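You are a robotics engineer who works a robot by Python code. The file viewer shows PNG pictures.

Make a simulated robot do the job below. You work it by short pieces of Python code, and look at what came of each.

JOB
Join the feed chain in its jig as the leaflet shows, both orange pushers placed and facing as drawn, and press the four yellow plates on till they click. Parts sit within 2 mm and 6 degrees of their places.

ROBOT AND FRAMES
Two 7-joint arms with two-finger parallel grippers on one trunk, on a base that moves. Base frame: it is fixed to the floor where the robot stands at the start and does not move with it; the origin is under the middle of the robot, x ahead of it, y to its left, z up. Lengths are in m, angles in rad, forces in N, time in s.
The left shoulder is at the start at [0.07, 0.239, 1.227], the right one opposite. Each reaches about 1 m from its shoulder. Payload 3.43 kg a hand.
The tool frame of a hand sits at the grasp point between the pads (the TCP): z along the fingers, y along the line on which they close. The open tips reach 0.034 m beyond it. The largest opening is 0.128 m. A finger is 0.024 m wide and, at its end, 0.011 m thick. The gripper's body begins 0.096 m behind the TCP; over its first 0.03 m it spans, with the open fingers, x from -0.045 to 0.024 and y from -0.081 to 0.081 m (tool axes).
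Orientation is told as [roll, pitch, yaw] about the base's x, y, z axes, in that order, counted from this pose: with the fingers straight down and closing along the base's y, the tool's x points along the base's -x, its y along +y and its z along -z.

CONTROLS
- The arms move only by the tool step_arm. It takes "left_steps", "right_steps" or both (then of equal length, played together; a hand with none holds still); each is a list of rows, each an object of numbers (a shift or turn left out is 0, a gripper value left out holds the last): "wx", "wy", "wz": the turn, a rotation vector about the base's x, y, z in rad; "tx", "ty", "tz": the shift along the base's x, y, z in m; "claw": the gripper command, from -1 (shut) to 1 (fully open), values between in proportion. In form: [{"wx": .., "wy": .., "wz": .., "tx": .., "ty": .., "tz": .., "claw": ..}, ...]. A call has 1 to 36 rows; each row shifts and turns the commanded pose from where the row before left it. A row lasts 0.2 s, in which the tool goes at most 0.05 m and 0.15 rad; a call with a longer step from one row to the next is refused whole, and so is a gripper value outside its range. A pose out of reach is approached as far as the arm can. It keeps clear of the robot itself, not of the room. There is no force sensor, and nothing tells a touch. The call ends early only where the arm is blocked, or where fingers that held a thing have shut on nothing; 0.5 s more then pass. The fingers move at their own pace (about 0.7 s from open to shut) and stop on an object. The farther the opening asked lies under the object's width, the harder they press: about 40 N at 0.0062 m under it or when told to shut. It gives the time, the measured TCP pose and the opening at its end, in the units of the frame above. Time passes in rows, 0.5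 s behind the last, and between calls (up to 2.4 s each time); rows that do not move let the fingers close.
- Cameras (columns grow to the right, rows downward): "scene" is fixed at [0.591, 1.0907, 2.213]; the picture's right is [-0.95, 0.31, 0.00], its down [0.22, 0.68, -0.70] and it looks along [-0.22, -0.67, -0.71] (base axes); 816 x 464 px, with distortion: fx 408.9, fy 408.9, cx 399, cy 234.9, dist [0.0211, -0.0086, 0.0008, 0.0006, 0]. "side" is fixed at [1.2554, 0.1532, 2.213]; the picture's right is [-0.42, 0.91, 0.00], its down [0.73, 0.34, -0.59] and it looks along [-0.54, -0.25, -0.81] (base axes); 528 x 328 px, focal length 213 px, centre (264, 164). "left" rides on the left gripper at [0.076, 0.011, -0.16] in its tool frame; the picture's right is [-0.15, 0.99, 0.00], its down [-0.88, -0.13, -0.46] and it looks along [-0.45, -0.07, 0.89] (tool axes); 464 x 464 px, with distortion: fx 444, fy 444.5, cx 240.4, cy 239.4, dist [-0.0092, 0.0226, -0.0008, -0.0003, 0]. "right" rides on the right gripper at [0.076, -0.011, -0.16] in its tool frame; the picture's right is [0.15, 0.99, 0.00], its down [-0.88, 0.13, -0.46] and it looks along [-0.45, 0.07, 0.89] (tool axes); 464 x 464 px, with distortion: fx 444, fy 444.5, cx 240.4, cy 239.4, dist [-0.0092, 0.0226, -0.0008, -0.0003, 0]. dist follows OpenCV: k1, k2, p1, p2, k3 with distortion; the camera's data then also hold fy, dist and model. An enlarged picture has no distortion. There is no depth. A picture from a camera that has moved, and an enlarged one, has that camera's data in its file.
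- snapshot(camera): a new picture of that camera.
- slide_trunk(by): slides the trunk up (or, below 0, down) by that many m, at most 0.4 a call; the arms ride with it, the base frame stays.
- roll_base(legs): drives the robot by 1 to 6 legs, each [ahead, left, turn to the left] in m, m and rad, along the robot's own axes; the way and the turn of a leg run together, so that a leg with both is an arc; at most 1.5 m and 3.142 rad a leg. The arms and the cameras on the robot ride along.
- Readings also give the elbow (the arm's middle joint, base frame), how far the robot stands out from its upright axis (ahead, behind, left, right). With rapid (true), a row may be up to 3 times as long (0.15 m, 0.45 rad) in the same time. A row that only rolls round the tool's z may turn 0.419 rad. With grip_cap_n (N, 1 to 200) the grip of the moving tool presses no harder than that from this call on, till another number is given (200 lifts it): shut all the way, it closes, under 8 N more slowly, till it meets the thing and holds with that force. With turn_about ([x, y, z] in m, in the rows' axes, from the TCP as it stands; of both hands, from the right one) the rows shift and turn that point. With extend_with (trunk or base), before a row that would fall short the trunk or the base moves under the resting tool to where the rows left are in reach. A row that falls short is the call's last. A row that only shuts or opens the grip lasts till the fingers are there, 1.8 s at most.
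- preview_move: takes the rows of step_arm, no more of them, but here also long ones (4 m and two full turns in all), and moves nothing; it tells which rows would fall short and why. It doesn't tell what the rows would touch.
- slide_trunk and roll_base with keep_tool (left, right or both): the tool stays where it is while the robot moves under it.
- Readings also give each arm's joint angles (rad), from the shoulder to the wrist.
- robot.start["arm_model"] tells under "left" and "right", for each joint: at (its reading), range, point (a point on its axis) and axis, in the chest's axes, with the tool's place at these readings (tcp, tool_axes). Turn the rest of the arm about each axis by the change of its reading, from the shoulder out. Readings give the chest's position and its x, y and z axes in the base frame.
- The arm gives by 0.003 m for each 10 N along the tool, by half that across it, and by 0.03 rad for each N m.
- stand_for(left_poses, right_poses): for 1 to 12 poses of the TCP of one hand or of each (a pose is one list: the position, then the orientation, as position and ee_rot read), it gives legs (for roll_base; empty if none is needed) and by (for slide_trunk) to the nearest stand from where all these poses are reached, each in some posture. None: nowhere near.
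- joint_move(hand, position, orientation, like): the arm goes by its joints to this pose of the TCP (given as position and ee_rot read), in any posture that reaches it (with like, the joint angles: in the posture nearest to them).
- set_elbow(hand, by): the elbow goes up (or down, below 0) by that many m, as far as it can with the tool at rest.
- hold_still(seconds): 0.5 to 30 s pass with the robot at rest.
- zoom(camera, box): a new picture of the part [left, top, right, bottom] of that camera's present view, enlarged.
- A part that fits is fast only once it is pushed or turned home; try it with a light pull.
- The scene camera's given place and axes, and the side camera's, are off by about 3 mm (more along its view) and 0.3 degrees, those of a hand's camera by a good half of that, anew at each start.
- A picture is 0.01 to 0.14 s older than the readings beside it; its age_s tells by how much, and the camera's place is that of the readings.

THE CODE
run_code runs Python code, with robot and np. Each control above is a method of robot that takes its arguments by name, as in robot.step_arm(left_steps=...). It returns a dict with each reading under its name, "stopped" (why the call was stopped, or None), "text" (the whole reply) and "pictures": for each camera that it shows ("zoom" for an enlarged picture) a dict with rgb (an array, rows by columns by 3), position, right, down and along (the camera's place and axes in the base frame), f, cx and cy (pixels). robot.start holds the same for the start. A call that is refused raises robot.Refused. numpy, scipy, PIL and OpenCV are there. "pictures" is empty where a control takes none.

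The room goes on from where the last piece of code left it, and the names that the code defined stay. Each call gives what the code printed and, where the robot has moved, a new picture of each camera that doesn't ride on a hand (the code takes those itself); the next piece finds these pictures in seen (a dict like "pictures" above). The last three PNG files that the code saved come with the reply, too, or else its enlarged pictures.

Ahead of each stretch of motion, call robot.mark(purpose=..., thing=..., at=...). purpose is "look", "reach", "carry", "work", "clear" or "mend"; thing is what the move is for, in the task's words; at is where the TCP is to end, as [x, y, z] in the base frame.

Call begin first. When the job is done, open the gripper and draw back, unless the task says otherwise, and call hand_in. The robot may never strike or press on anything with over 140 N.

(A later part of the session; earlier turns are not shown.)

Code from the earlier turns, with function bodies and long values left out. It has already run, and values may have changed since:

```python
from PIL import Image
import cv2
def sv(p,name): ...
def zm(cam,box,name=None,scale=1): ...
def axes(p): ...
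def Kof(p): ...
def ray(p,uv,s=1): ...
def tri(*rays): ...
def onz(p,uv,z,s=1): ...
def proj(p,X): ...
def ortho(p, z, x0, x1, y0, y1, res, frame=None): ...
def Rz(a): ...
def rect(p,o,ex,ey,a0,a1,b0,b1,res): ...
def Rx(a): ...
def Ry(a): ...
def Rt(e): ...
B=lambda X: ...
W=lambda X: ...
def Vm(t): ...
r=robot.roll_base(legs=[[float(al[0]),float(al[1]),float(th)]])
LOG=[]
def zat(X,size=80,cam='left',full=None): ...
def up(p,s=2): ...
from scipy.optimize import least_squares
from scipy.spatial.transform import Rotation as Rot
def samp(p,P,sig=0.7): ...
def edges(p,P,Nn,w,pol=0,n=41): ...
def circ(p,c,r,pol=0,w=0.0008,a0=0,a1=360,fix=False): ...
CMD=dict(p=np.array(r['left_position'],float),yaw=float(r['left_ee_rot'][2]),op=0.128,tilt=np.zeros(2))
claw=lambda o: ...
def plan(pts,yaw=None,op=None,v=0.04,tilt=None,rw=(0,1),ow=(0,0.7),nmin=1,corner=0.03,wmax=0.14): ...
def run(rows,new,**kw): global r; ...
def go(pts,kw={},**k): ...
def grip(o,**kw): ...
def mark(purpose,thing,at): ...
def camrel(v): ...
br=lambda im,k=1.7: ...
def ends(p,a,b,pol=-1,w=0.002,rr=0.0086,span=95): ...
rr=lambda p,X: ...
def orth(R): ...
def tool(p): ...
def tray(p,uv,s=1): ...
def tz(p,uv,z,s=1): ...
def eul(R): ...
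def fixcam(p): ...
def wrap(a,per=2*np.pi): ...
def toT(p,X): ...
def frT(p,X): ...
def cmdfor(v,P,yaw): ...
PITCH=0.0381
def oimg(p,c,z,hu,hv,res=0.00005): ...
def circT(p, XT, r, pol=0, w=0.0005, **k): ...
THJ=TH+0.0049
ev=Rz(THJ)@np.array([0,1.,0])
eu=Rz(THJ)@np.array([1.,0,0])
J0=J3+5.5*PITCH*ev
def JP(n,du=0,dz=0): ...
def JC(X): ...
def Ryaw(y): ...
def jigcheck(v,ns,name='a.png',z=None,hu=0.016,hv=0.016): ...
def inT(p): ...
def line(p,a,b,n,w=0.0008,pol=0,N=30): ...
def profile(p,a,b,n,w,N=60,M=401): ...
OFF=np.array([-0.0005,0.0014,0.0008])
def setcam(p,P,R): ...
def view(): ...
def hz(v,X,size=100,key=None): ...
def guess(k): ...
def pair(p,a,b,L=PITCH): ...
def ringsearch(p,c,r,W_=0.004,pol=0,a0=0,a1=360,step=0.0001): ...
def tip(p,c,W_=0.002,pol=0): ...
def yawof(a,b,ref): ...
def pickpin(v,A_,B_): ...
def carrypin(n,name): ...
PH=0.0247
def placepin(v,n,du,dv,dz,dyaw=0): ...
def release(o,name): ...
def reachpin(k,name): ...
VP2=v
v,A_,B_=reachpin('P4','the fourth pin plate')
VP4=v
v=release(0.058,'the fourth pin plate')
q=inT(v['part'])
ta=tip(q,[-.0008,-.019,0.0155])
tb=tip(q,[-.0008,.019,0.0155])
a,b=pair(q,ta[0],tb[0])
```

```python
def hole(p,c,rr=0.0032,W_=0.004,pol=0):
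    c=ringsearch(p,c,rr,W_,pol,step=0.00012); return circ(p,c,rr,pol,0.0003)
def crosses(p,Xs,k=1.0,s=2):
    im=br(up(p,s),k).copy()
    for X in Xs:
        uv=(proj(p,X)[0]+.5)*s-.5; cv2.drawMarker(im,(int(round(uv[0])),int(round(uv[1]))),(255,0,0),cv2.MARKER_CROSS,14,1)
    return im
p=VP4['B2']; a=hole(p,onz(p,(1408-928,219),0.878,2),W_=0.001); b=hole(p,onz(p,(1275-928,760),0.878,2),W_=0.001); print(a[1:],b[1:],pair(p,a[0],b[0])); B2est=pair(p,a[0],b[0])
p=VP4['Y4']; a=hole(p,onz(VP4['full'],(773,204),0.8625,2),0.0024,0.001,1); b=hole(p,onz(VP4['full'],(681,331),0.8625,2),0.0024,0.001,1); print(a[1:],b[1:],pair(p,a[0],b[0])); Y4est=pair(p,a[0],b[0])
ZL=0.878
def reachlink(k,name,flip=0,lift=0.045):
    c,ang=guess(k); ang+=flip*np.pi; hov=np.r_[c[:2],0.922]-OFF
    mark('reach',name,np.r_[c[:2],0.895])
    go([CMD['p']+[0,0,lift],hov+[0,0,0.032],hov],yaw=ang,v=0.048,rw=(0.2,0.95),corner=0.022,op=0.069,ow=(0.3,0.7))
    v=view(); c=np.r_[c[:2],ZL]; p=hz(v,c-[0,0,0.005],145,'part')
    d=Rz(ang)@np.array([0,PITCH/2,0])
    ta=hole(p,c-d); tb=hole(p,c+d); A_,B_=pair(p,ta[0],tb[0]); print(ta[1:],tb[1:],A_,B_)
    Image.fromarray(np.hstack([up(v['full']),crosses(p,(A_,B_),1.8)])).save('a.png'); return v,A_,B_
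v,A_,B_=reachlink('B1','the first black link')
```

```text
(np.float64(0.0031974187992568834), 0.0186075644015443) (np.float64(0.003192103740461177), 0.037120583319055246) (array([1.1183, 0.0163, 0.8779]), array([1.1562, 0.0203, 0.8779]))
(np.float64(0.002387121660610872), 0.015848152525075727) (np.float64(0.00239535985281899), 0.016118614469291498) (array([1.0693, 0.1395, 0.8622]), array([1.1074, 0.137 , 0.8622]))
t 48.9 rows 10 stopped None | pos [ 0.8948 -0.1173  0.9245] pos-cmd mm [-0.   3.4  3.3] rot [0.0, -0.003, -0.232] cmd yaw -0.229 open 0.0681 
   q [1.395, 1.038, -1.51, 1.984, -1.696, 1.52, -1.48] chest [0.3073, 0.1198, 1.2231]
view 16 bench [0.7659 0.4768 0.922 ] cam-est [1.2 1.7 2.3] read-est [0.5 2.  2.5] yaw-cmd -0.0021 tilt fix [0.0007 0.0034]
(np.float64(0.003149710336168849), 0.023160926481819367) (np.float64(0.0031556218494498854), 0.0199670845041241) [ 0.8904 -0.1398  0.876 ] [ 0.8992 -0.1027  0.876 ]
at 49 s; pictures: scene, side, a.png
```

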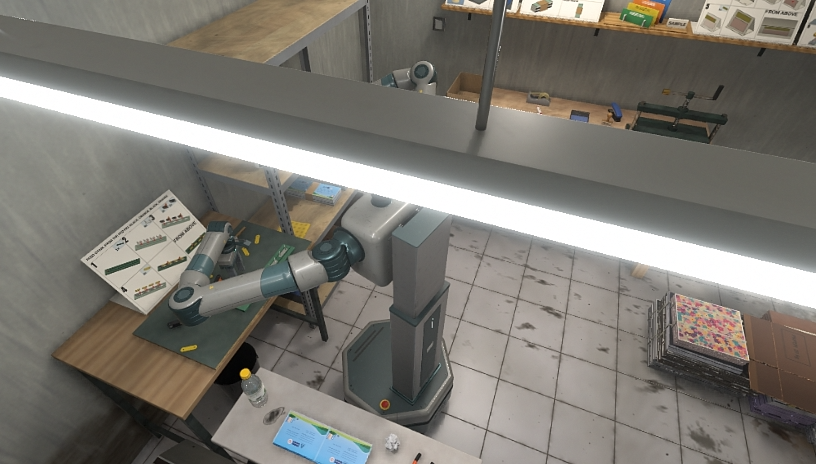

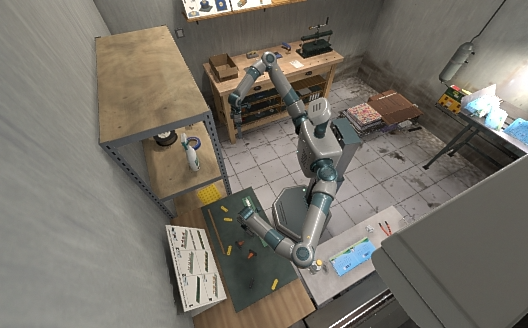

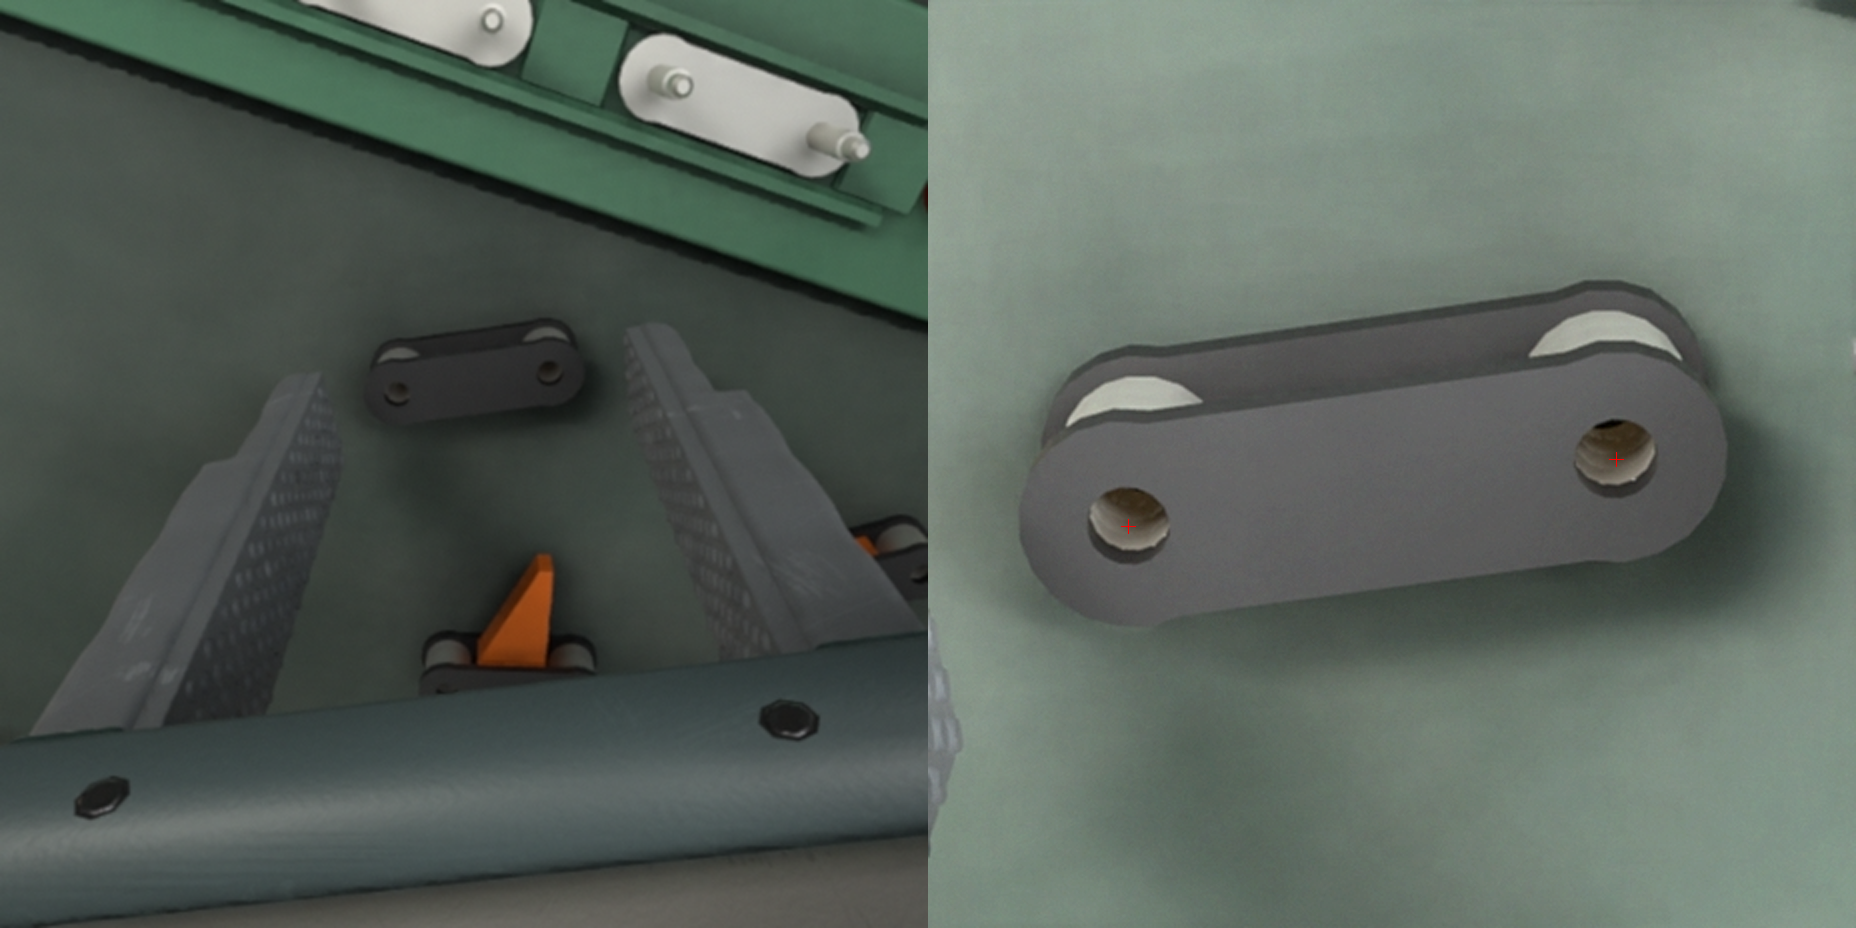

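```python
LH=0.0178
for n in (1,2,3): hz(v,JP(n,dz=0.025),80,'pin%d'%n)
VB1=v
def picklink(v,A_,B_):
    c=(A_+B_)/2; q,y=cmdfor(v,c+[0,0,0.0166],yawof(A_,B_,v['yaw'])); print('move',(q-CMD['p'])*1e3,y-CMD['yaw'])
    assert np.linalg.norm((q-CMD['p'])[:2])<0.008 and abs(q[2]-0.8938)<0.0035
    go([q+[0,0,0.018],q],yaw=y,v=0.013,tilt=CMD['tilt']+v['tilt']*0.6)
    grip(0,grip_cap_n=25); assert 0.051<r['left_opening']<0.057
def heldlink(v):
    p=hz(v,frT(v,[0,0,0.024]),160,'part'); q=inT(p)
    ta=hole(q,[0,-.019,0.0166],W_=0.003); tb=hole(q,[0,.019,0.0166],W_=0.003); a,b=pair(q,ta[0],tb[0]); print('held',a*1e3,b*1e3,ta[1:],tb[1:]); v['held']=(a,b)
    return crosses(q,(a,b),1.8)
def pins(v,ns,W_=0.0035,z=PH+0.0003):
    out={};ims=[]
    for n in ns:
        p=hz(v,JP(n,dz=z-0.004),78,'pin%d'%n); t=tip(p,JP(n,dz=z),W_); out[n]=t[0]; print('pin',n,(JC(t[0])+[0,n*PITCH,0])*1e3,'r %.3f e %.3f'%(t[1]*1e3,t[2]))
        ims.append(crosses(p,[t[0]],1.1,1))
    v['pins']=out; return np.hstack(ims)
def carrylink(n,name,flip=0,ns=()):
    mark('carry',name,JP(n,dz=0.0375)); q=JP(n,du=0.0125*(1-2*flip),dz=0.065)-OFF
    go([CMD['p']+[0,0,0.056],q+[0,0,0.009],q],yaw=THJ+flip*np.pi,v=0.045,rw=(0.15,0.92),corner=0.02)
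    v=view(); im=heldlink(v); Image.fromarray(np.hstack([up(v['full']),im])).save('a.png')
    Image.fromarray(pins(v,ns)).save('b.png'); return v
picklink(v,A_,B_)
v=carrylink(0.5,'the first black link onto the red pin and the first plate pin',ns=(0,1,2,3))
```

```text
move [  0.4631  -1.9962 -29.4012] -0.0037593112288341057
t 50.0 rows 4 stopped None | pos [ 0.8963 -0.1216  0.8955] pos-cmd mm [1.  1.1 3.7] rot [0.0, 0.001, -0.233] cmd yaw -0.233 open 0.068 
   q [1.347, 1.023, -1.525, 1.955, -1.737, 1.48, -1.491] chest [0.3072, 0.1199, 1.2231]
t 51.4 rows 1 stopped None | pos [ 0.8962 -0.1213  0.8955] pos-cmd mm [0.9 1.4 3.7] rot [0.0, 0.001, -0.233] cmd yaw -0.233 open 0.0533 
   q [1.347, 1.023, -1.524, 1.951, -1.735, 1.478, -1.494] chest [0.3053, 0.1193, 1.2238]
t 53.2 rows 6 stopped None | pos [ 0.892  -0.0225  0.9416] pos-cmd mm [-0.5 -0.2  3. ] rot [0.001, 0.0, -0.682] cmd yaw -0.685 open 0.0533 
   q [1.389, 1.267, -1.503, 2.18, -1.677, 1.513, -1.963] chest [0.3071, 0.1207, 1.227]
view 17 bench [0.7016 0.5513 0.9394] cam-est [ 0.5 -1.8  1.1] read-est [-0.  -1.6  2.2] yaw-cmd 0.0021 tilt fix [-0.0004 -0.0005]
held [  0.6936 -19.1559  17.2731] [ 0.6098 18.944  17.2731] (np.float64(0.003212575623072808), 0.030944276510551434) (np.float64(0.0032086280851813063), 0.022971906183434383)
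pin 0 [-0.3295  0.8787 25.    ] r 1.212 e 0.009
pin 1 [-0.8041  1.4441 25.    ] r 1.213 e 0.009
pin 2 [-0.9416  1.4956 25.    ] r 1.209 e 0.011
pin 3 [-0.6335  1.5895 25.    ] r 1.211 e 0.010
at 53 s; pictures: scene, side, a.png, b.png
```

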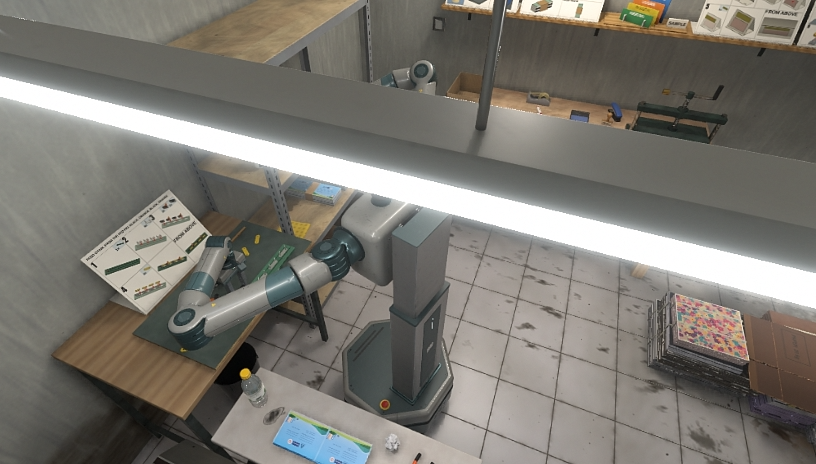

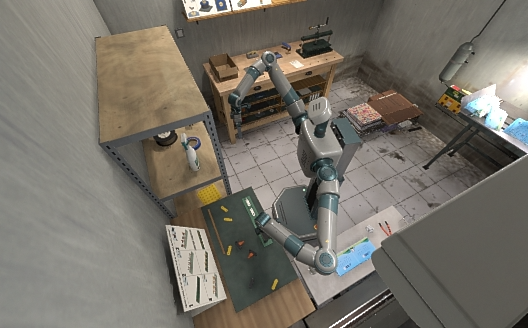

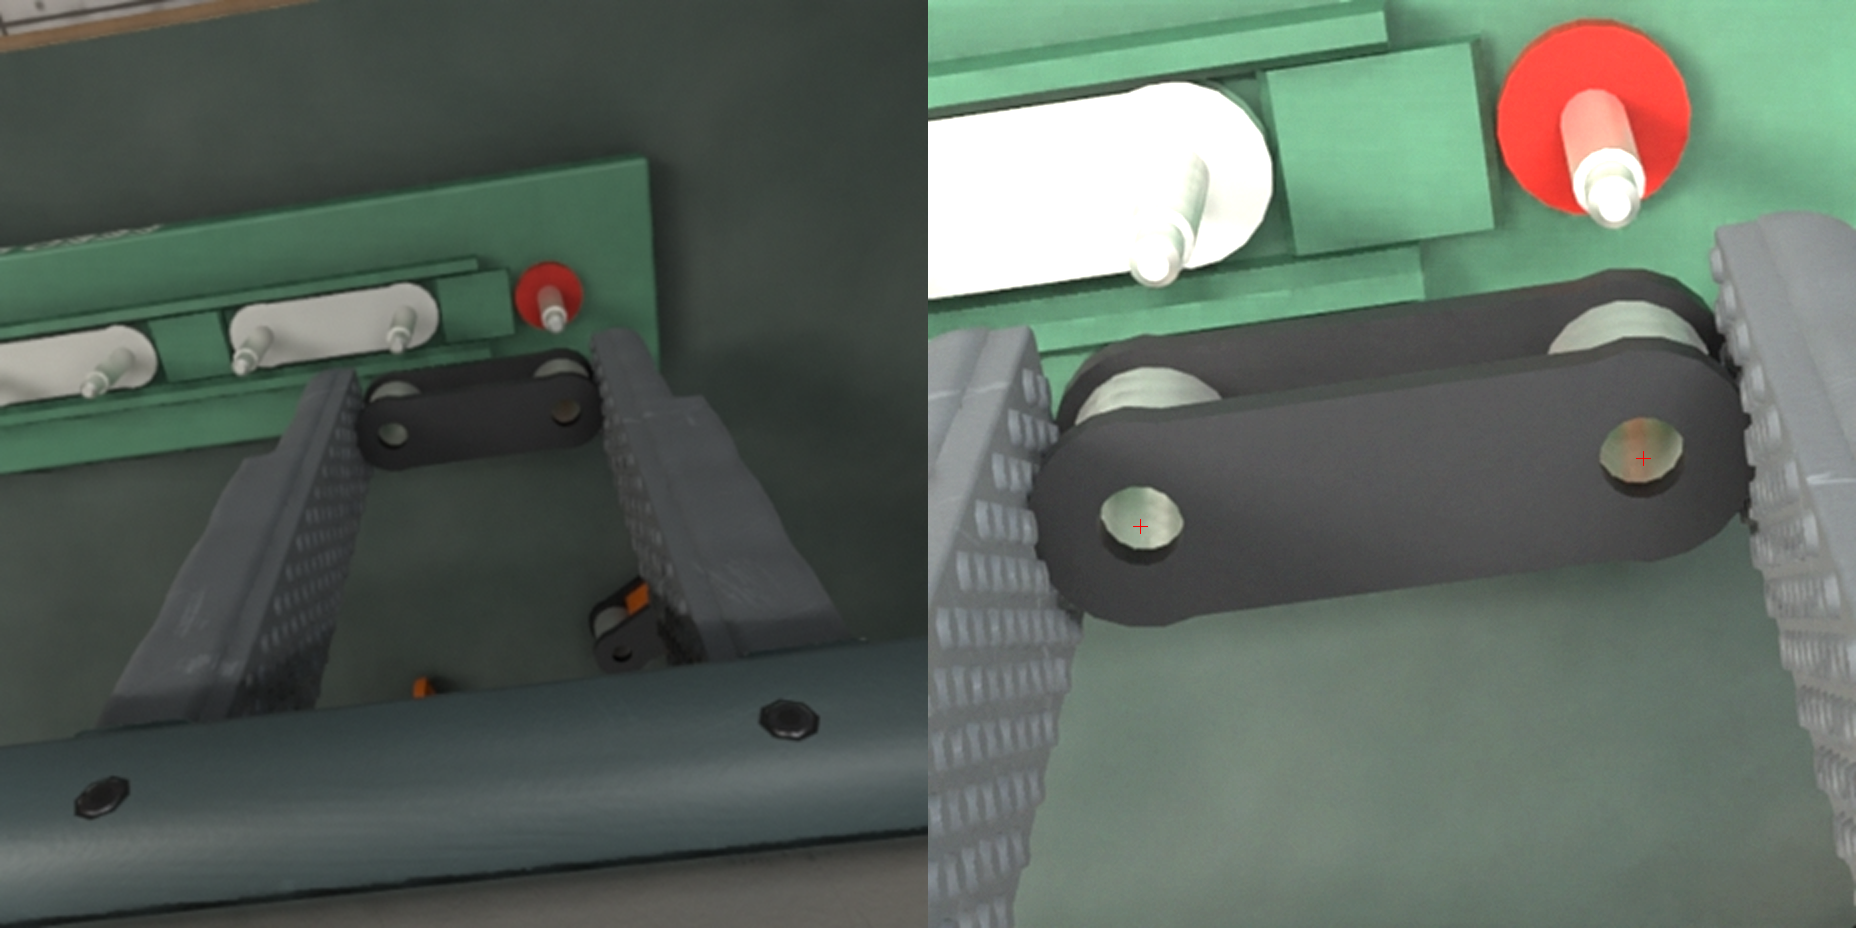

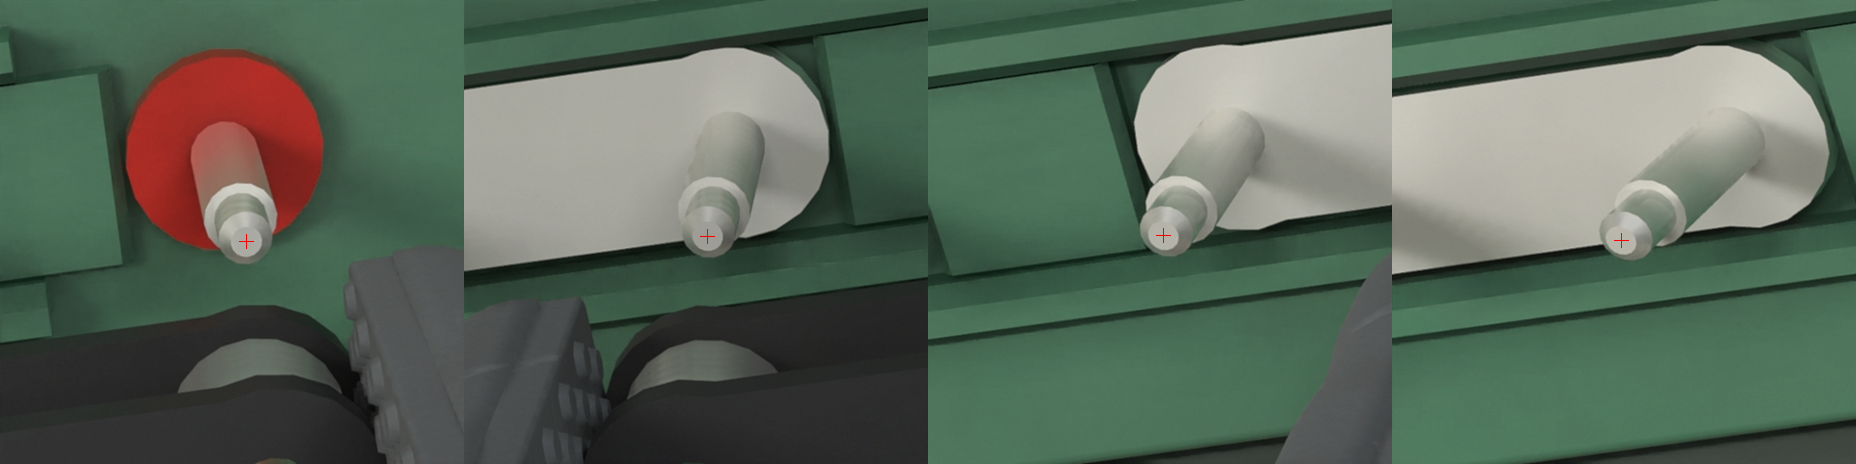

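```python
def scalepins(v):
    P=v['pins']; o=v['full']['position']
    L=[np.linalg.norm(P[n]-P[n+1]) for n in (1,3,5,7) if n in P and n+1 in P]; s=PITCH/np.mean(L)
    out={n:o+(X-o)*s for n,X in P.items()}; print('pitches',np.array(L)*1e3,'tip z',list(out.values())[0][2]); return out
def regpins(v,ref):
    # place the reference pins (measured earlier) in this view, from those seen now
    P=v['pins']; o=v['full']['position']; ns=[n for n in P if n in ref]
    X=np.array([P[n] for n in ns]); Y=np.array([ref[n] for n in ns])
    x=(X-X.mean(0))@[1,1j,0]; y=(Y-Y.mean(0))@[1,1j,0]; k=(x@y.conj())/(y@y.conj())
    c=o+(X.mean(0)-o)/abs(k); out={n:c+Rz(np.angle(k))@(Z-Y.mean(0)) for n,Z in ref.items()}
    print('reg res',np.abs(x-k*y)*1e3,'tip z %.4f'%c[2]); return out
def aim(v,held,depth,Pa,Pb,dz):
    # command that puts the held part's underside holes at the pins' tips + dz
    a,b=[frT(v,x+[0,0,depth]) for x in held]; dyaw=wrap(np.arctan2(*(Pb-Pa)[1::-1])-np.arctan2(*(b-a)[1::-1]),np.pi)
    e=(Pa+Pb)/2-(a+b)/2; print('error to pins u,v,z mm',B(e)*1e3,'yaw %.4f'%dyaw,'spacing %.2f'%(np.linalg.norm(Pa-Pb)*1e3))
    return CMD['p']+e+[0,0,dz],CMD['yaw']+dyaw
REF=scalepins(v); HELD=v['held']
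q,y=aim(v,HELD,LH,REF[0],REF[1],-0.003)
go([q+[0,0,0.007],q],yaw=y,v=0.007,rw=(0,0.5),corner=0.003)
v=view(); im=heldlink(v); Image.fromarray(np.hstack([up(v['full']),im])).save('a.png')
Image.fromarray(pins(v,(2,3))).save('b.png'); Q=regpins(v,REF); q,y=aim(v,v['held'],LH,Q[0],Q[1],-0.003)
```

```text
pitches [38.0487] tip z 0.8991308411584307
error to pins u,v,z mm [-12.314    1.194   -5.1964] yaw -0.0125 spacing 37.59
t 54.3 rows 4 stopped None | pos [ 0.8841 -0.0132  0.9366] pos-cmd mm [0.3 0.4 6.2] rot [0.002, 0.0, -0.699] cmd yaw -0.697 open 0.0533 
   q [1.374, 1.285, -1.506, 2.213, -1.695, 1.508, -1.962] chest [0.3063, 0.12, 1.227]
view 18 bench [0.6893 0.5525 0.9312] cam-est [2.2 0.1 4.1] read-est [ 0.8 -1.   5.4] yaw-cmd -0.0004 tilt fix [-0.003   0.0019]
held [  0.6882 -19.1588  17.2457] [ 0.6072 18.9411 17.2457] (np.float64(0.003190677064487873), 0.037002760420688854) (np.float64(0.0032014885001448523), 0.029112777969896773)
pin 2 [-2.7989  0.8984 25.    ] r 1.188 e 0.011
pin 3 [-2.4631  1.6292 25.    ] r 1.192 e 0.014
reg res [0. 0.] tip z 0.8959
error to pins u,v,z mm [-0.6273 -1.9239 -0.285 ] yaw 0.0033 spacing 37.59
at 54 s; pictures: scene, side, a.png, b.png
```

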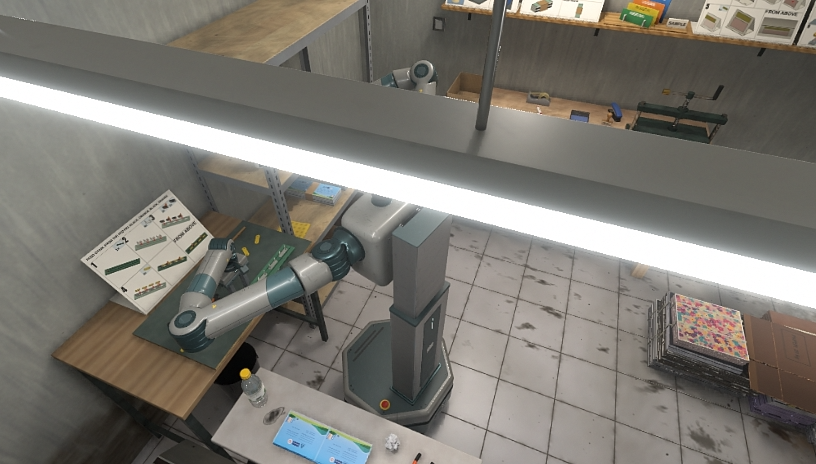

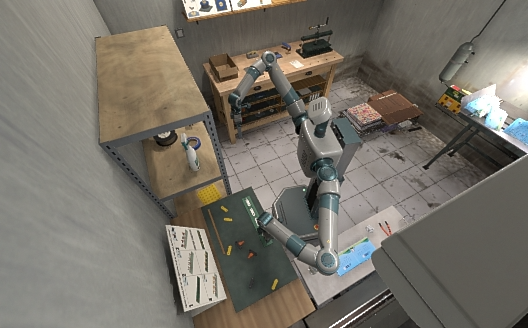

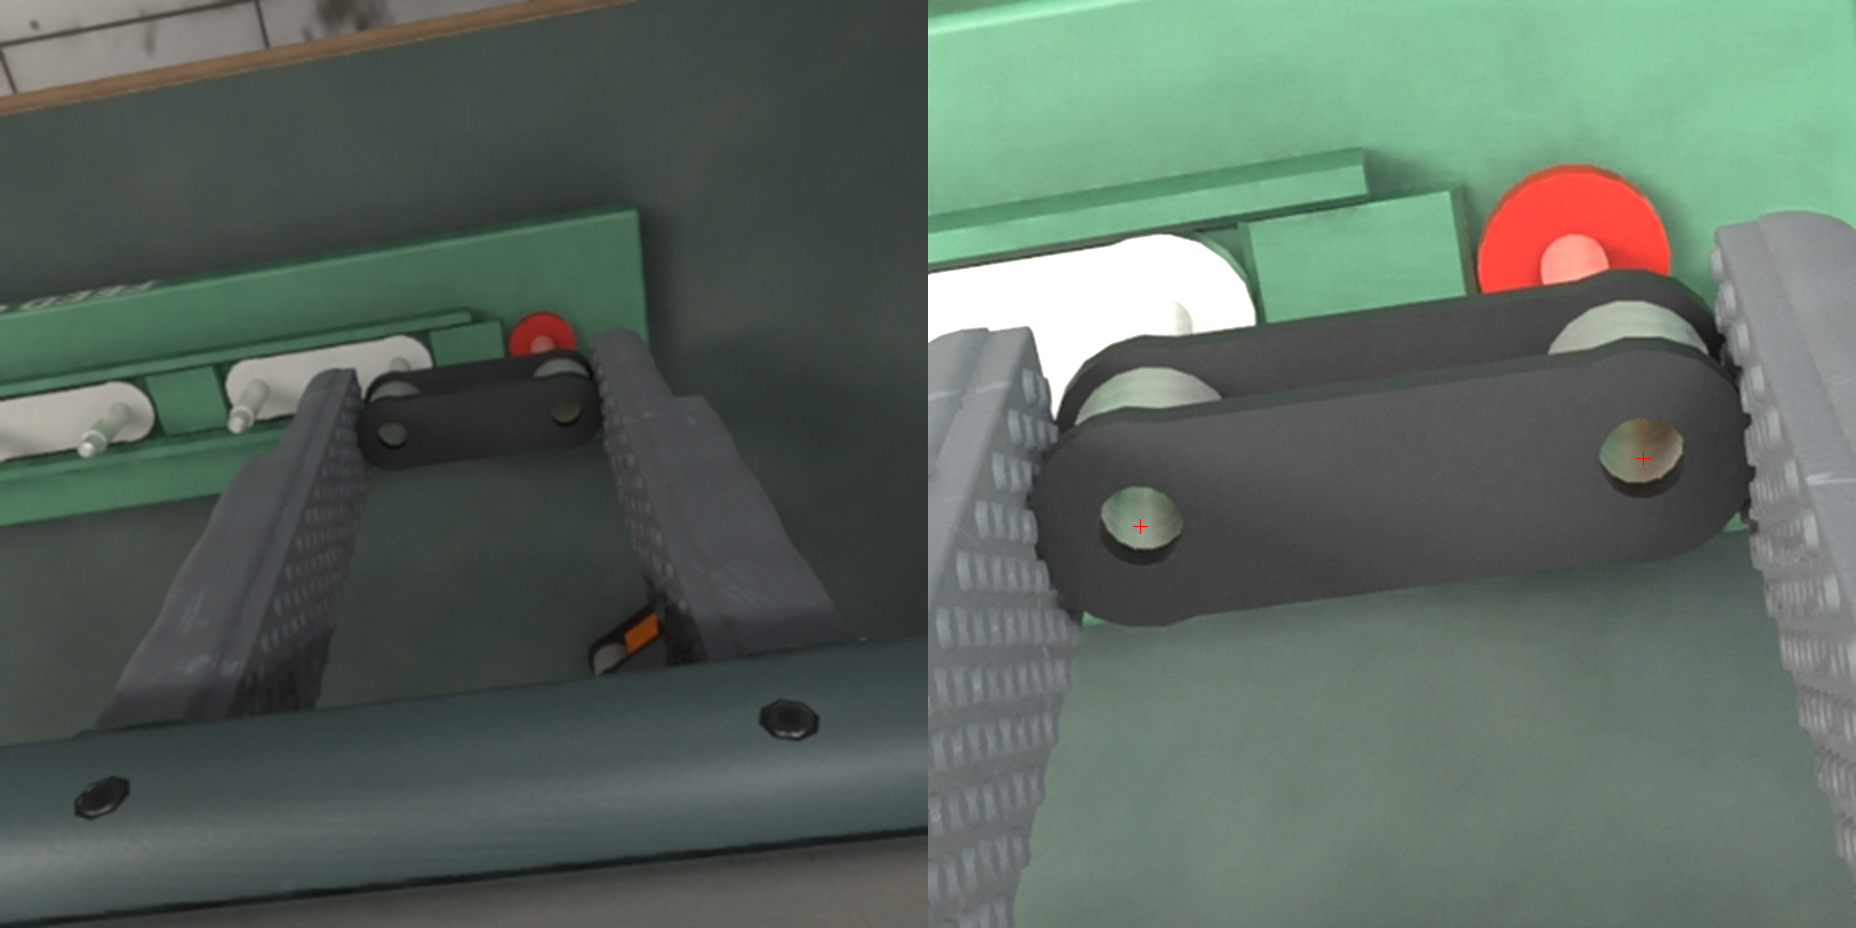

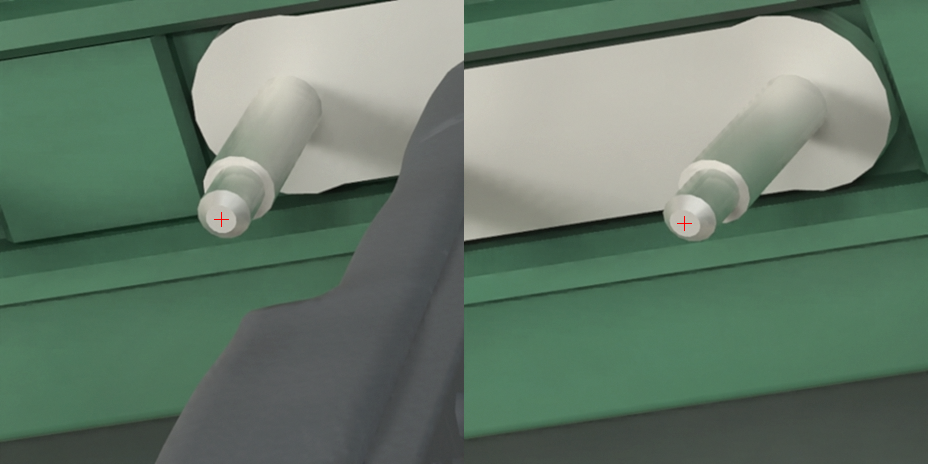

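```python
for vv,PP in ((LOG[17],REF),(v,Q)):
    c=circ(vv['part'],PP[0]-[0,0,PH],0.0086,0,0.0008,a0=np.degrees(THJ)+70,a1=np.degrees(THJ)+290); print(B(c[0]-PP[0])*1e3,c[1:])
mark('mend','the first black link onto its pins',JP(0.5,dz=0.0375))
go([CMD['p']+W([-0.0004,-0.0012,0.0034])],yaw=CMD['yaw']+0.002,v=0.004)
def look(ns,held=None,depth=LH,pa=None,dz=0):
    v=view(); pins(v,ns); Q=regpins(v,REF); v['Q']=Q
    return (v,)+aim(v,HELD if held is None else held,depth,Q[pa],Q[pa+1],dz)
v,q,y=look((2,3),pa=0)
```

```text
[ -0.0929  -0.0503 -24.7   ] (np.float64(0.008543754297030198), 0.031595778000496205)
[ -0.082   -0.1504 -24.7   ] (np.float64(0.00855657706203507), 0.027522542057404405)
t 55.1 rows 1 stopped None | pos [ 0.8846 -0.013   0.9354] pos-cmd mm [1.9 1.2 1.6] rot [-0.002, 0.005, -0.699] cmd yaw -0.695 open 0.0533 
   q [1.374, 1.285, -1.504, 2.215, -1.689, 1.504, -1.96] chest [0.3079, 0.1201, 1.2267]
view 19 bench [0.6889 0.5513 0.9346] cam-est [ 1.7 -1.2 -1. ] read-est [ 2.4 -0.2  0.8] yaw-cmd -0.0030 tilt fix [-0.0021 -0.0041]
pin 2 [-1.2817 -0.1176 25.    ] r 1.211 e 0.013
pin 3 [-0.9462 -0.1401 25.    ] r 1.216 e 0.011
reg res [0. 0.] tip z 0.8997
error to pins u,v,z mm [-0.0492 -0.1815  0.2011] yaw 0.0038 spacing 37.59
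at 55 s; pictures: scene, side, 157_zoom.png, 158_zoom.png
```

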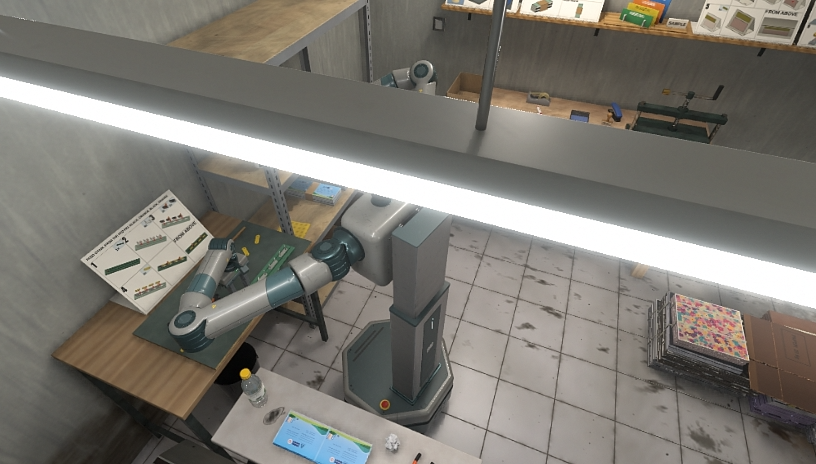

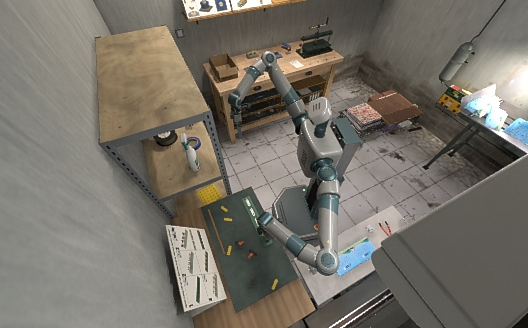

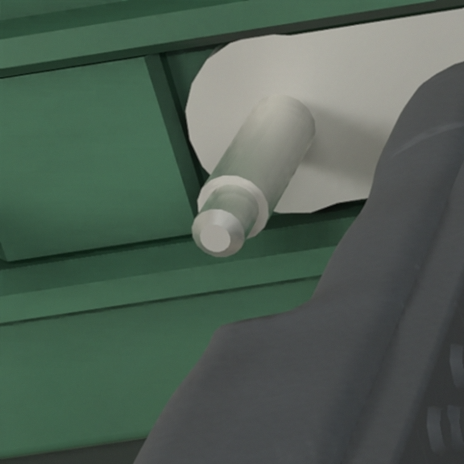

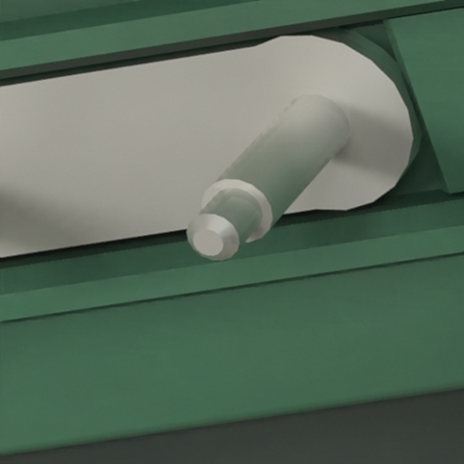

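```python
mark('carry','the first black link onto the red pin and the first plate pin',JP(0.5,dz=0.0375))
go([CMD['p']+W([0,-0.0004,-0.008])],yaw=CMD['yaw']+0.004,v=0.004)
v,q,y=look((2,3),pa=0)
im=heldlink(v); Image.fromarray(np.hstack([up(v['full']),im])).save('a.png')
```

```text
t 56.0 rows 4 stopped None | pos [ 0.8827 -0.0138  0.9301] pos-cmd mm [0.2 0.7 4.3] rot [0.0, 0.005, -0.689] cmd yaw -0.691 open 0.0533 
   q [1.361, 1.279, -1.508, 2.215, -1.702, 1.496, -1.946] chest [0.3079, 0.1202, 1.2269]
view 20 bench [0.6889 0.5509 0.9266] cam-est [-0.3  0.5  2.3] read-est [ 0.7 -0.7  3.5] yaw-cmd 0.0029 tilt fix [-0.0031 -0.0035]
pin 2 [-1.2705  1.2289 25.    ] r 1.194 e 0.012
pin 3 [-0.8953  2.0345 25.    ] r 1.201 e 0.014
reg res [0. 0.] tip z 0.8956
error to pins u,v,z mm [1.5698 0.0357 4.038 ] yaw -0.0049 spacing 37.59
held [  0.693  -19.1328  17.1838] [ 0.6386 18.9672 17.1838] (np.float64(0.0031913996739717345), 0.04274209983927388) (np.float64(0.003204028747329999), 0.024273775497573626)
at 56 s; pictures: scene, side, a.png
```

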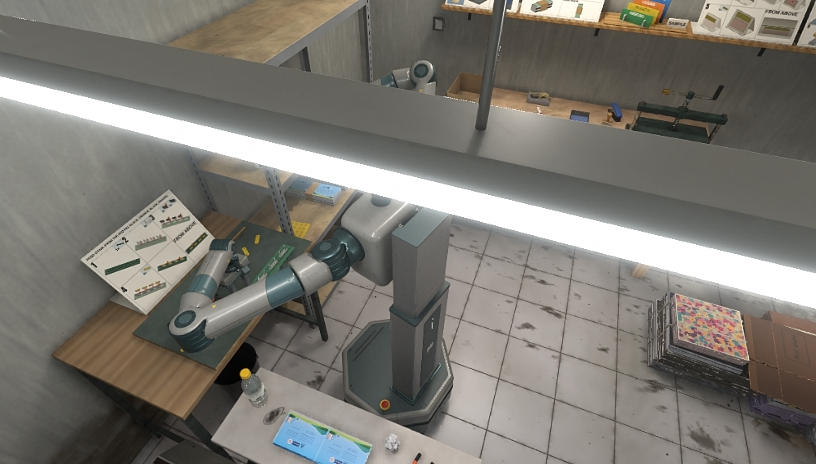

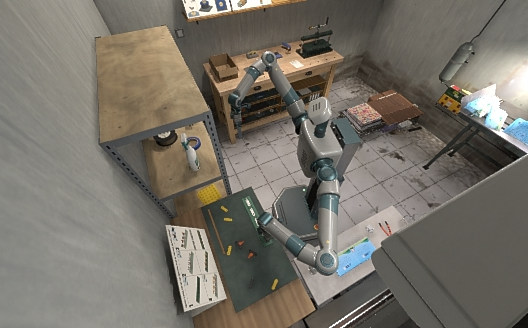

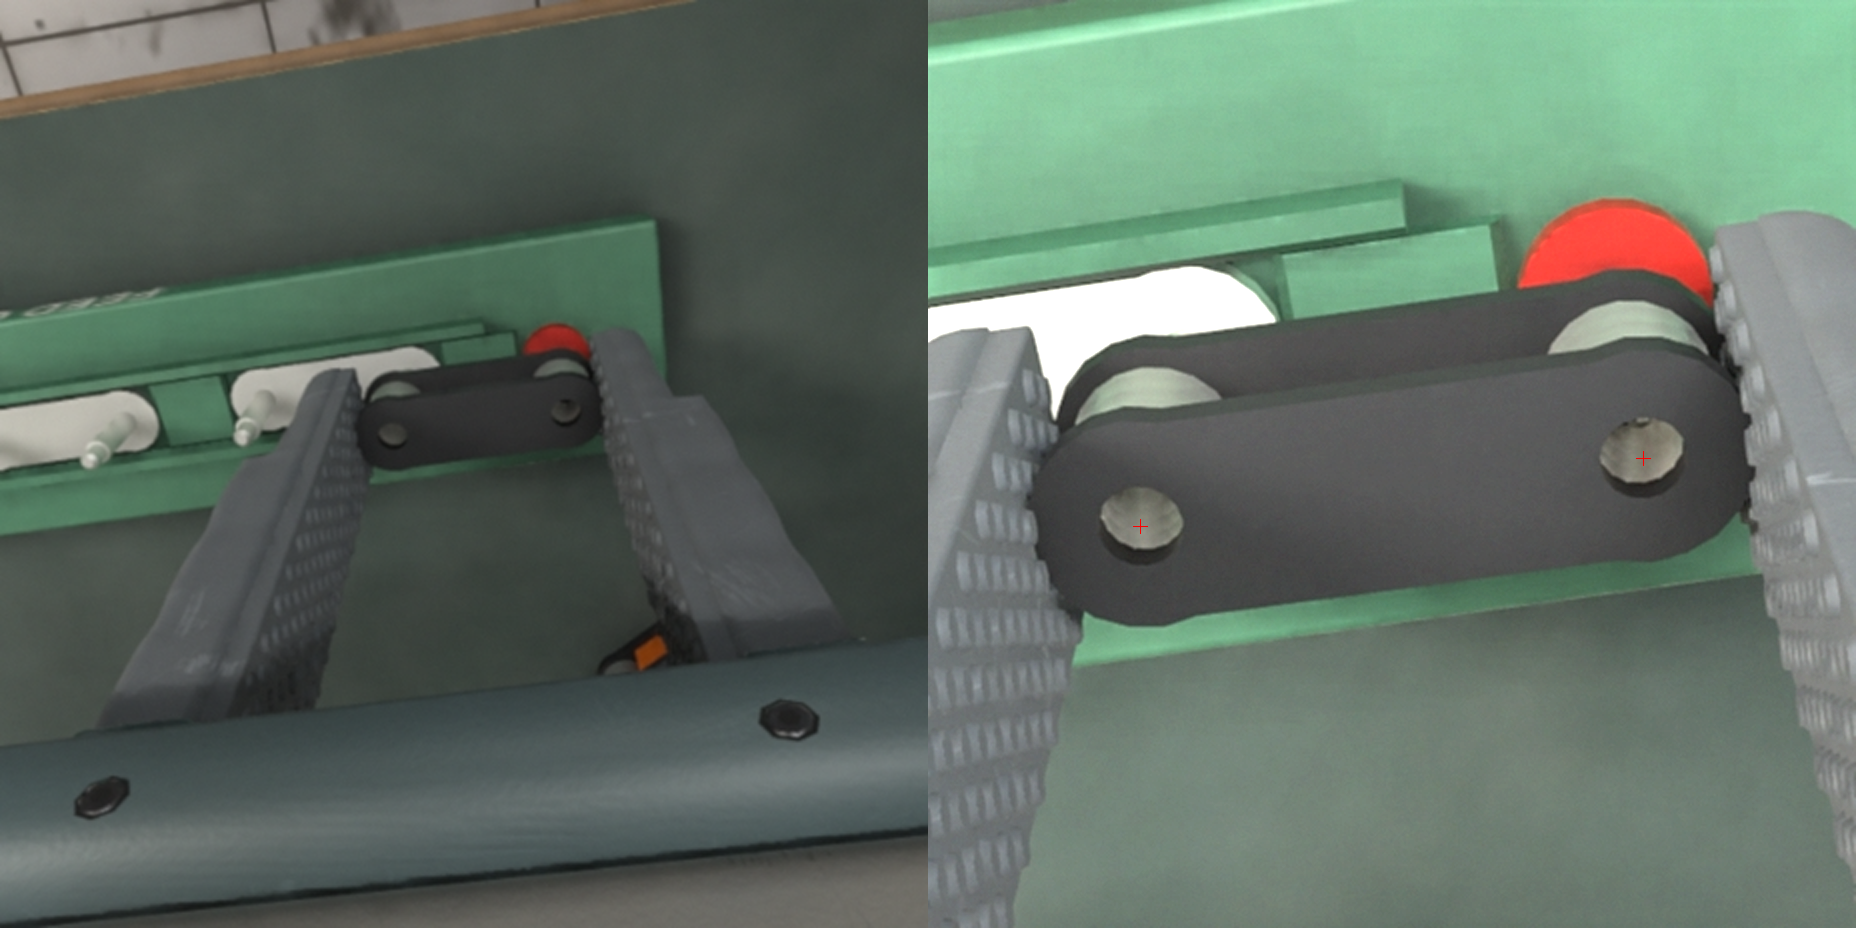

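```python
RJ=Rz(THJ)
def jigmodel():
    P=[];Nn=[]
    for vv in np.arange(-0.024,-0.322,-0.002):
        for u in (-.0131,-.0105,.0105,.0131): P.append([u,vv,0.0034]);Nn.append([1,0,0])
    for n in (0.5,2.5,4.5,6.5,8.5):
        for s in ((1,) if n==8.5 else (1,-1)):
            for u in np.linspace(-.007,.007,24): P.append([u,-n*PITCH+s*0.00905,0]);Nn.append([0,1,0])
    return np.array(P,float),np.array(Nn,float)
JM,JN=jigmodel()
def green(S): return (S[...,1]>1.22*S[...,0])&(S[...,1]>1.12*S[...,2])
def jigreg(v,show=None):
    if 'strip' not in v:
        v['strip']=[]; L=np.array([JP(n) for n in np.linspace(0,8.6,200)]); uv=proj(v['full'],L)
        ok=(uv>4).all(1)&(uv[:,0]<460)&(uv[:,1]<335)&(np.linalg.norm((L-v['P'])[:,:2],axis=1)<0.16); L=L[ok];uv=uv[ok]
        s=np.r_[0,np.cumsum(np.abs(np.diff(uv,axis=0)).max(1))]; m=int(np.ceil(s[-1]/112))
        for k in range(m): v['strip'].append(hz(v,L[np.abs(s-(k+.5)*s[-1]/m).argmin()],120))
    Wp=J0+JM@RJ.T; Wn=JN@RJ.T; sets=[]
    for p in v['strip']:
        uv=proj(p,Wp); m=(uv>6).all(1)&(uv<458).all(1); sets.append((p,Wp[m],Wn[m],JN[m]))
    o=v['full']['position']; c0=J0+ev*((v['P']-J0)@ev); dr=(c0-o)/(c0-o)[2]
    g=np.arange(-0.005,0.005,0.00008); best=[]
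    for dz in np.arange(-0.016,0.0041,0.0004):
        su=np.zeros(len(g));sv_=np.zeros(len(g))
        for p,P,Nn,n0 in sets:
            S=samp(p,(P+dr*dz)[:,None]+g[None,:,None]*Nn[:,None]); G=np.nan_to_num(np.abs(np.gradient(S.sum(2),axis=1)))*green(S); G=np.clip(G-2,0,10)
            su+=G[n0[:,0]>0].sum(0); sv_+=G[n0[:,1]>0].sum(0)
        best.append((su.max()+2*sv_.max(),dz,g[su.argmax()],g[sv_.argmax()]))
    _,dz,du,dv=max(best); x=np.r_[(dr*dz+du*eu+dv*ev)*1e3,0,0,0]
    tf=lambda x,P:(P-c0)@Rot.from_rotvec(x[3:]*1e-3).as_matrix().T+c0+x[:3]*1e-3
    for w in (0.0006,0.0004,0.0003):
        obs=[]
        for p,P,Nn,n0 in sets:
            Q=tf(x,P); d,gg=edges(p,Q,Nn,w,0,25); E=Q+d[:,None]*Nn
            m=(gg>0.8)&green(samp(p,E+Nn*0.0003))&green(samp(p,E-Nn*0.0003))
            pn=np.cross(E-o,np.cross(Nn,[0,0,1.])); pn/=np.linalg.norm(pn,axis=1)[:,None]; obs.append((P[m],pn[m],n0[m]))
        PP,PN,N0=[np.vstack([a[k] for a in obs]) for k in range(3)]
        wt=np.ones(len(PP))
        for it in range(5):
            f=lambda x:np.r_[((tf(x,PP)-o)*PN).sum(1)*1e3*wt/0.12,x[3:5]/1.5]
            x=least_squares(f,x).x; res=((tf(x,PP)-o)*PN).sum(1)*1e3; wt=1/np.sqrt(1+(res/0.05)**2)
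    Rr=Rot.from_rotvec(x[3:]*1e-3).as_matrix(); v['JR']=Rr@RJ; v['JO']=tf(x,J0[None])[0]
    print('jigreg shift',(RJ.T@x[:3]).round(2),'rot',(RJ.T@x[3:]).round(1),'n',int(N0[:,0].sum()),int(N0[:,1].sum()),'res %.3f %.3f'%(np.median(abs(res[N0[:,0]>0])),np.median(abs(res[N0[:,1]>0]))))
    if show:
        ims=[]
        for (p,*_),ob in zip(sets,obs):
            im=br(p['rgb'],1.4).copy()
            if len(ob[0]):
                for uv in proj(p,tf(x,ob[0])): cv2.circle(im,(int(round(uv[0])),int(round(uv[1]))),1,(255,0,0),-1)
            ims.append(im)
        Image.fromarray(np.hstack(ims)).save(show)
def inJ(v,X): return v['JR'].T@(np.array(X)-v['JO'])
def frJ(v,X): return v['JR']@np.array(X)+v['JO']
def onJ(v,X,z):
    o=inJ(v,v['full']['position']); d=inJ(v,X)-o; return o+d*(z-o[2])/d[2]
jigreg(v,'a.png')
for n in (2,3): print(n,(onJ(v,v['pins'][n],0.025)+[0,n*PITCH,0])*1e3)
for x,n in zip(v['held'],(1,0)): print('bore',n,(inJ(v,frT(v,x+[0,0,LH]))+[0,n*PITCH,0])*1e3)
c=circ(v['part'],frJ(v,[0,0,0.0003]),0.00855,0,0.0008,a0=np.degrees(THJ)+110,a1=np.degrees(THJ)+250,fix=True); print('disc',inJ(v,c[0])*1e3,c[2])
w=LOG[17]; w['strip']=[w['pin%d'%n] for n in range(4)]+[w['part']]; jigreg(w)
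for n in range(4): print(n,(onJ(w,w['pins'][n],0.025)+[0,n*PITCH,0])*1e3,inJ(w,REF[n])[2]*1e3)
```

```text
jigreg shift [ 0.15  0.21 -2.81] rot [-0.2  0.6 -0.5] n 194 82 res 0.029 0.021
2 [-0.2827 -0.0027 25.    ]
3 [ 0.1125  0.25   25.    ]
bore 1 [-1.2972 -0.6357 20.0253]
bore 0 [-1.1232 -0.6361 20.0405]
disc [0.0242 0.0311 0.3   ] 0.038871027094325265
jigreg shift [-0.21  0.88 -0.85] rot [-0.  -0.3 -1.6] n 218 136 res 0.017 0.016
0 [ 0.1334  0.0313 25.    ] 25.582725605471207
1 [-0.285   0.4361 25.    ] 25.581583227835583
2 [-0.3639  0.3258 25.    ] 25.580325747464997
3 [ 0.0045  0.2593 25.    ] 25.578940771851418
at 56 s; pictures: a.png
```

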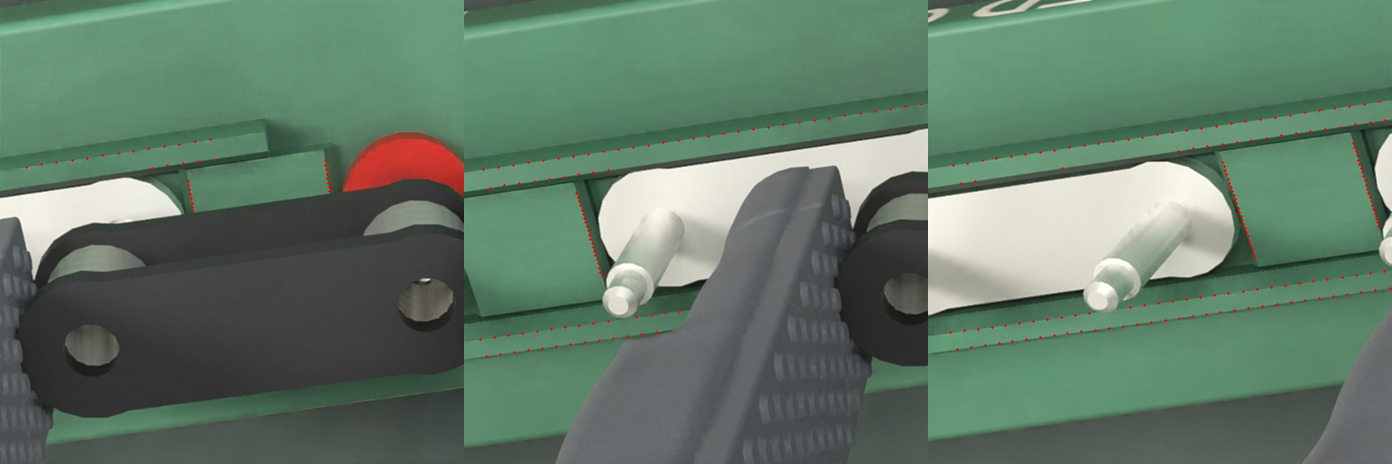

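```python
ZT=0.0255
PINS={0:np.array([0,0.]),1:np.array([-0.00045,0.0002])}
def state(v,n,held,depth):
    a,b=[inJ(v,frT(v,x+[0,0,depth])) for x in held]
    if a[1]<b[1]: a,b=b,a
    pa=np.r_[PINS[n]-[0,n*PITCH],ZT]; pb=np.r_[PINS[n+1]-[0,(n+1)*PITCH],ZT]
    e=(pa+pb)/2-(a+b)/2; dyaw=wrap(np.arctan2(*(pb-pa)[1::-1])-np.arctan2(*(b-a)[1::-1]),np.pi)
    E=inJ(v,v['P'])-JC(v['P']); v['E']=E
    print('need du %.2f dv %.2f dyaw %.4f | underside z %.2f %.2f | arm err'%(e[0]*1e3,e[1]*1e3,dyaw,a[2]*1e3,b[2]*1e3),(E*1e3).round(2),'tool z in jig',(v['JR'].T@v['R'][:,2])[:2].round(4))
    return e,dyaw,(a[2]+b[2])/2
def nudge(du,dv,dz,dyaw=0,v=0.004,**k):
    go([CMD['p']+RJ@np.array([du,dv,dz])*1e-3],yaw=CMD['yaw']+dyaw,v=v,**k)
def see(n,depth=LH):
    v=view(); jigreg(v); v['st']=state(v,n,HELD,depth); return v
def quiet(v): Image.fromarray(br(up(v['full'],2),1.3)[200:620]).save('a.png')
state(LOG[17],0,HELD,LH); state(v,0,HELD,LH)
nudge(0.95,0.7,1.2,-0.006)
v=see(0); quiet(v)
```

```text
need du -12.27 dv 1.07 dyaw -0.0133 | underside z 30.78 30.77 | arm err [ 0.23 -0.86  0.85] tool z in jig [-0.0009  0.    ]
need du 0.97 dv 0.76 dyaw -0.0065 | underside z 19.95 19.94 | arm err [-0.18 -0.23  2.81] tool z in jig [-0.0041  0.0004]
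t 56.6 rows 1 stopped None | pos [ 0.8827 -0.0139  0.9301] pos-cmd mm [-0.9  0.7  3.1] rot [0.001, 0.005, -0.697] cmd yaw -0.697 open 0.0533 
   q [1.361, 1.279, -1.508, 2.211, -1.7, 1.497, -1.958] chest [0.3077, 0.1202, 1.2268]
view 21 bench [0.6898 0.5516 0.9278] cam-est [-1.7 -0.4  1.3] read-est [-0.4 -0.7  2.3] yaw-cmd 0.0003 tilt fix [-0.0039 -0.0033]
jigreg shift [ 0.04  0.96 -1.62] rot [-0.2  0.4 -0.7] n 197 87 res 0.022 0.023
need du -0.09 dv 0.77 dyaw 0.0019 | underside z 19.97 19.93 | arm err [-0.06 -0.97  1.62] tool z in jig [-0.0046  0.0011]
at 57 s; pictures: scene, side, a.png
```

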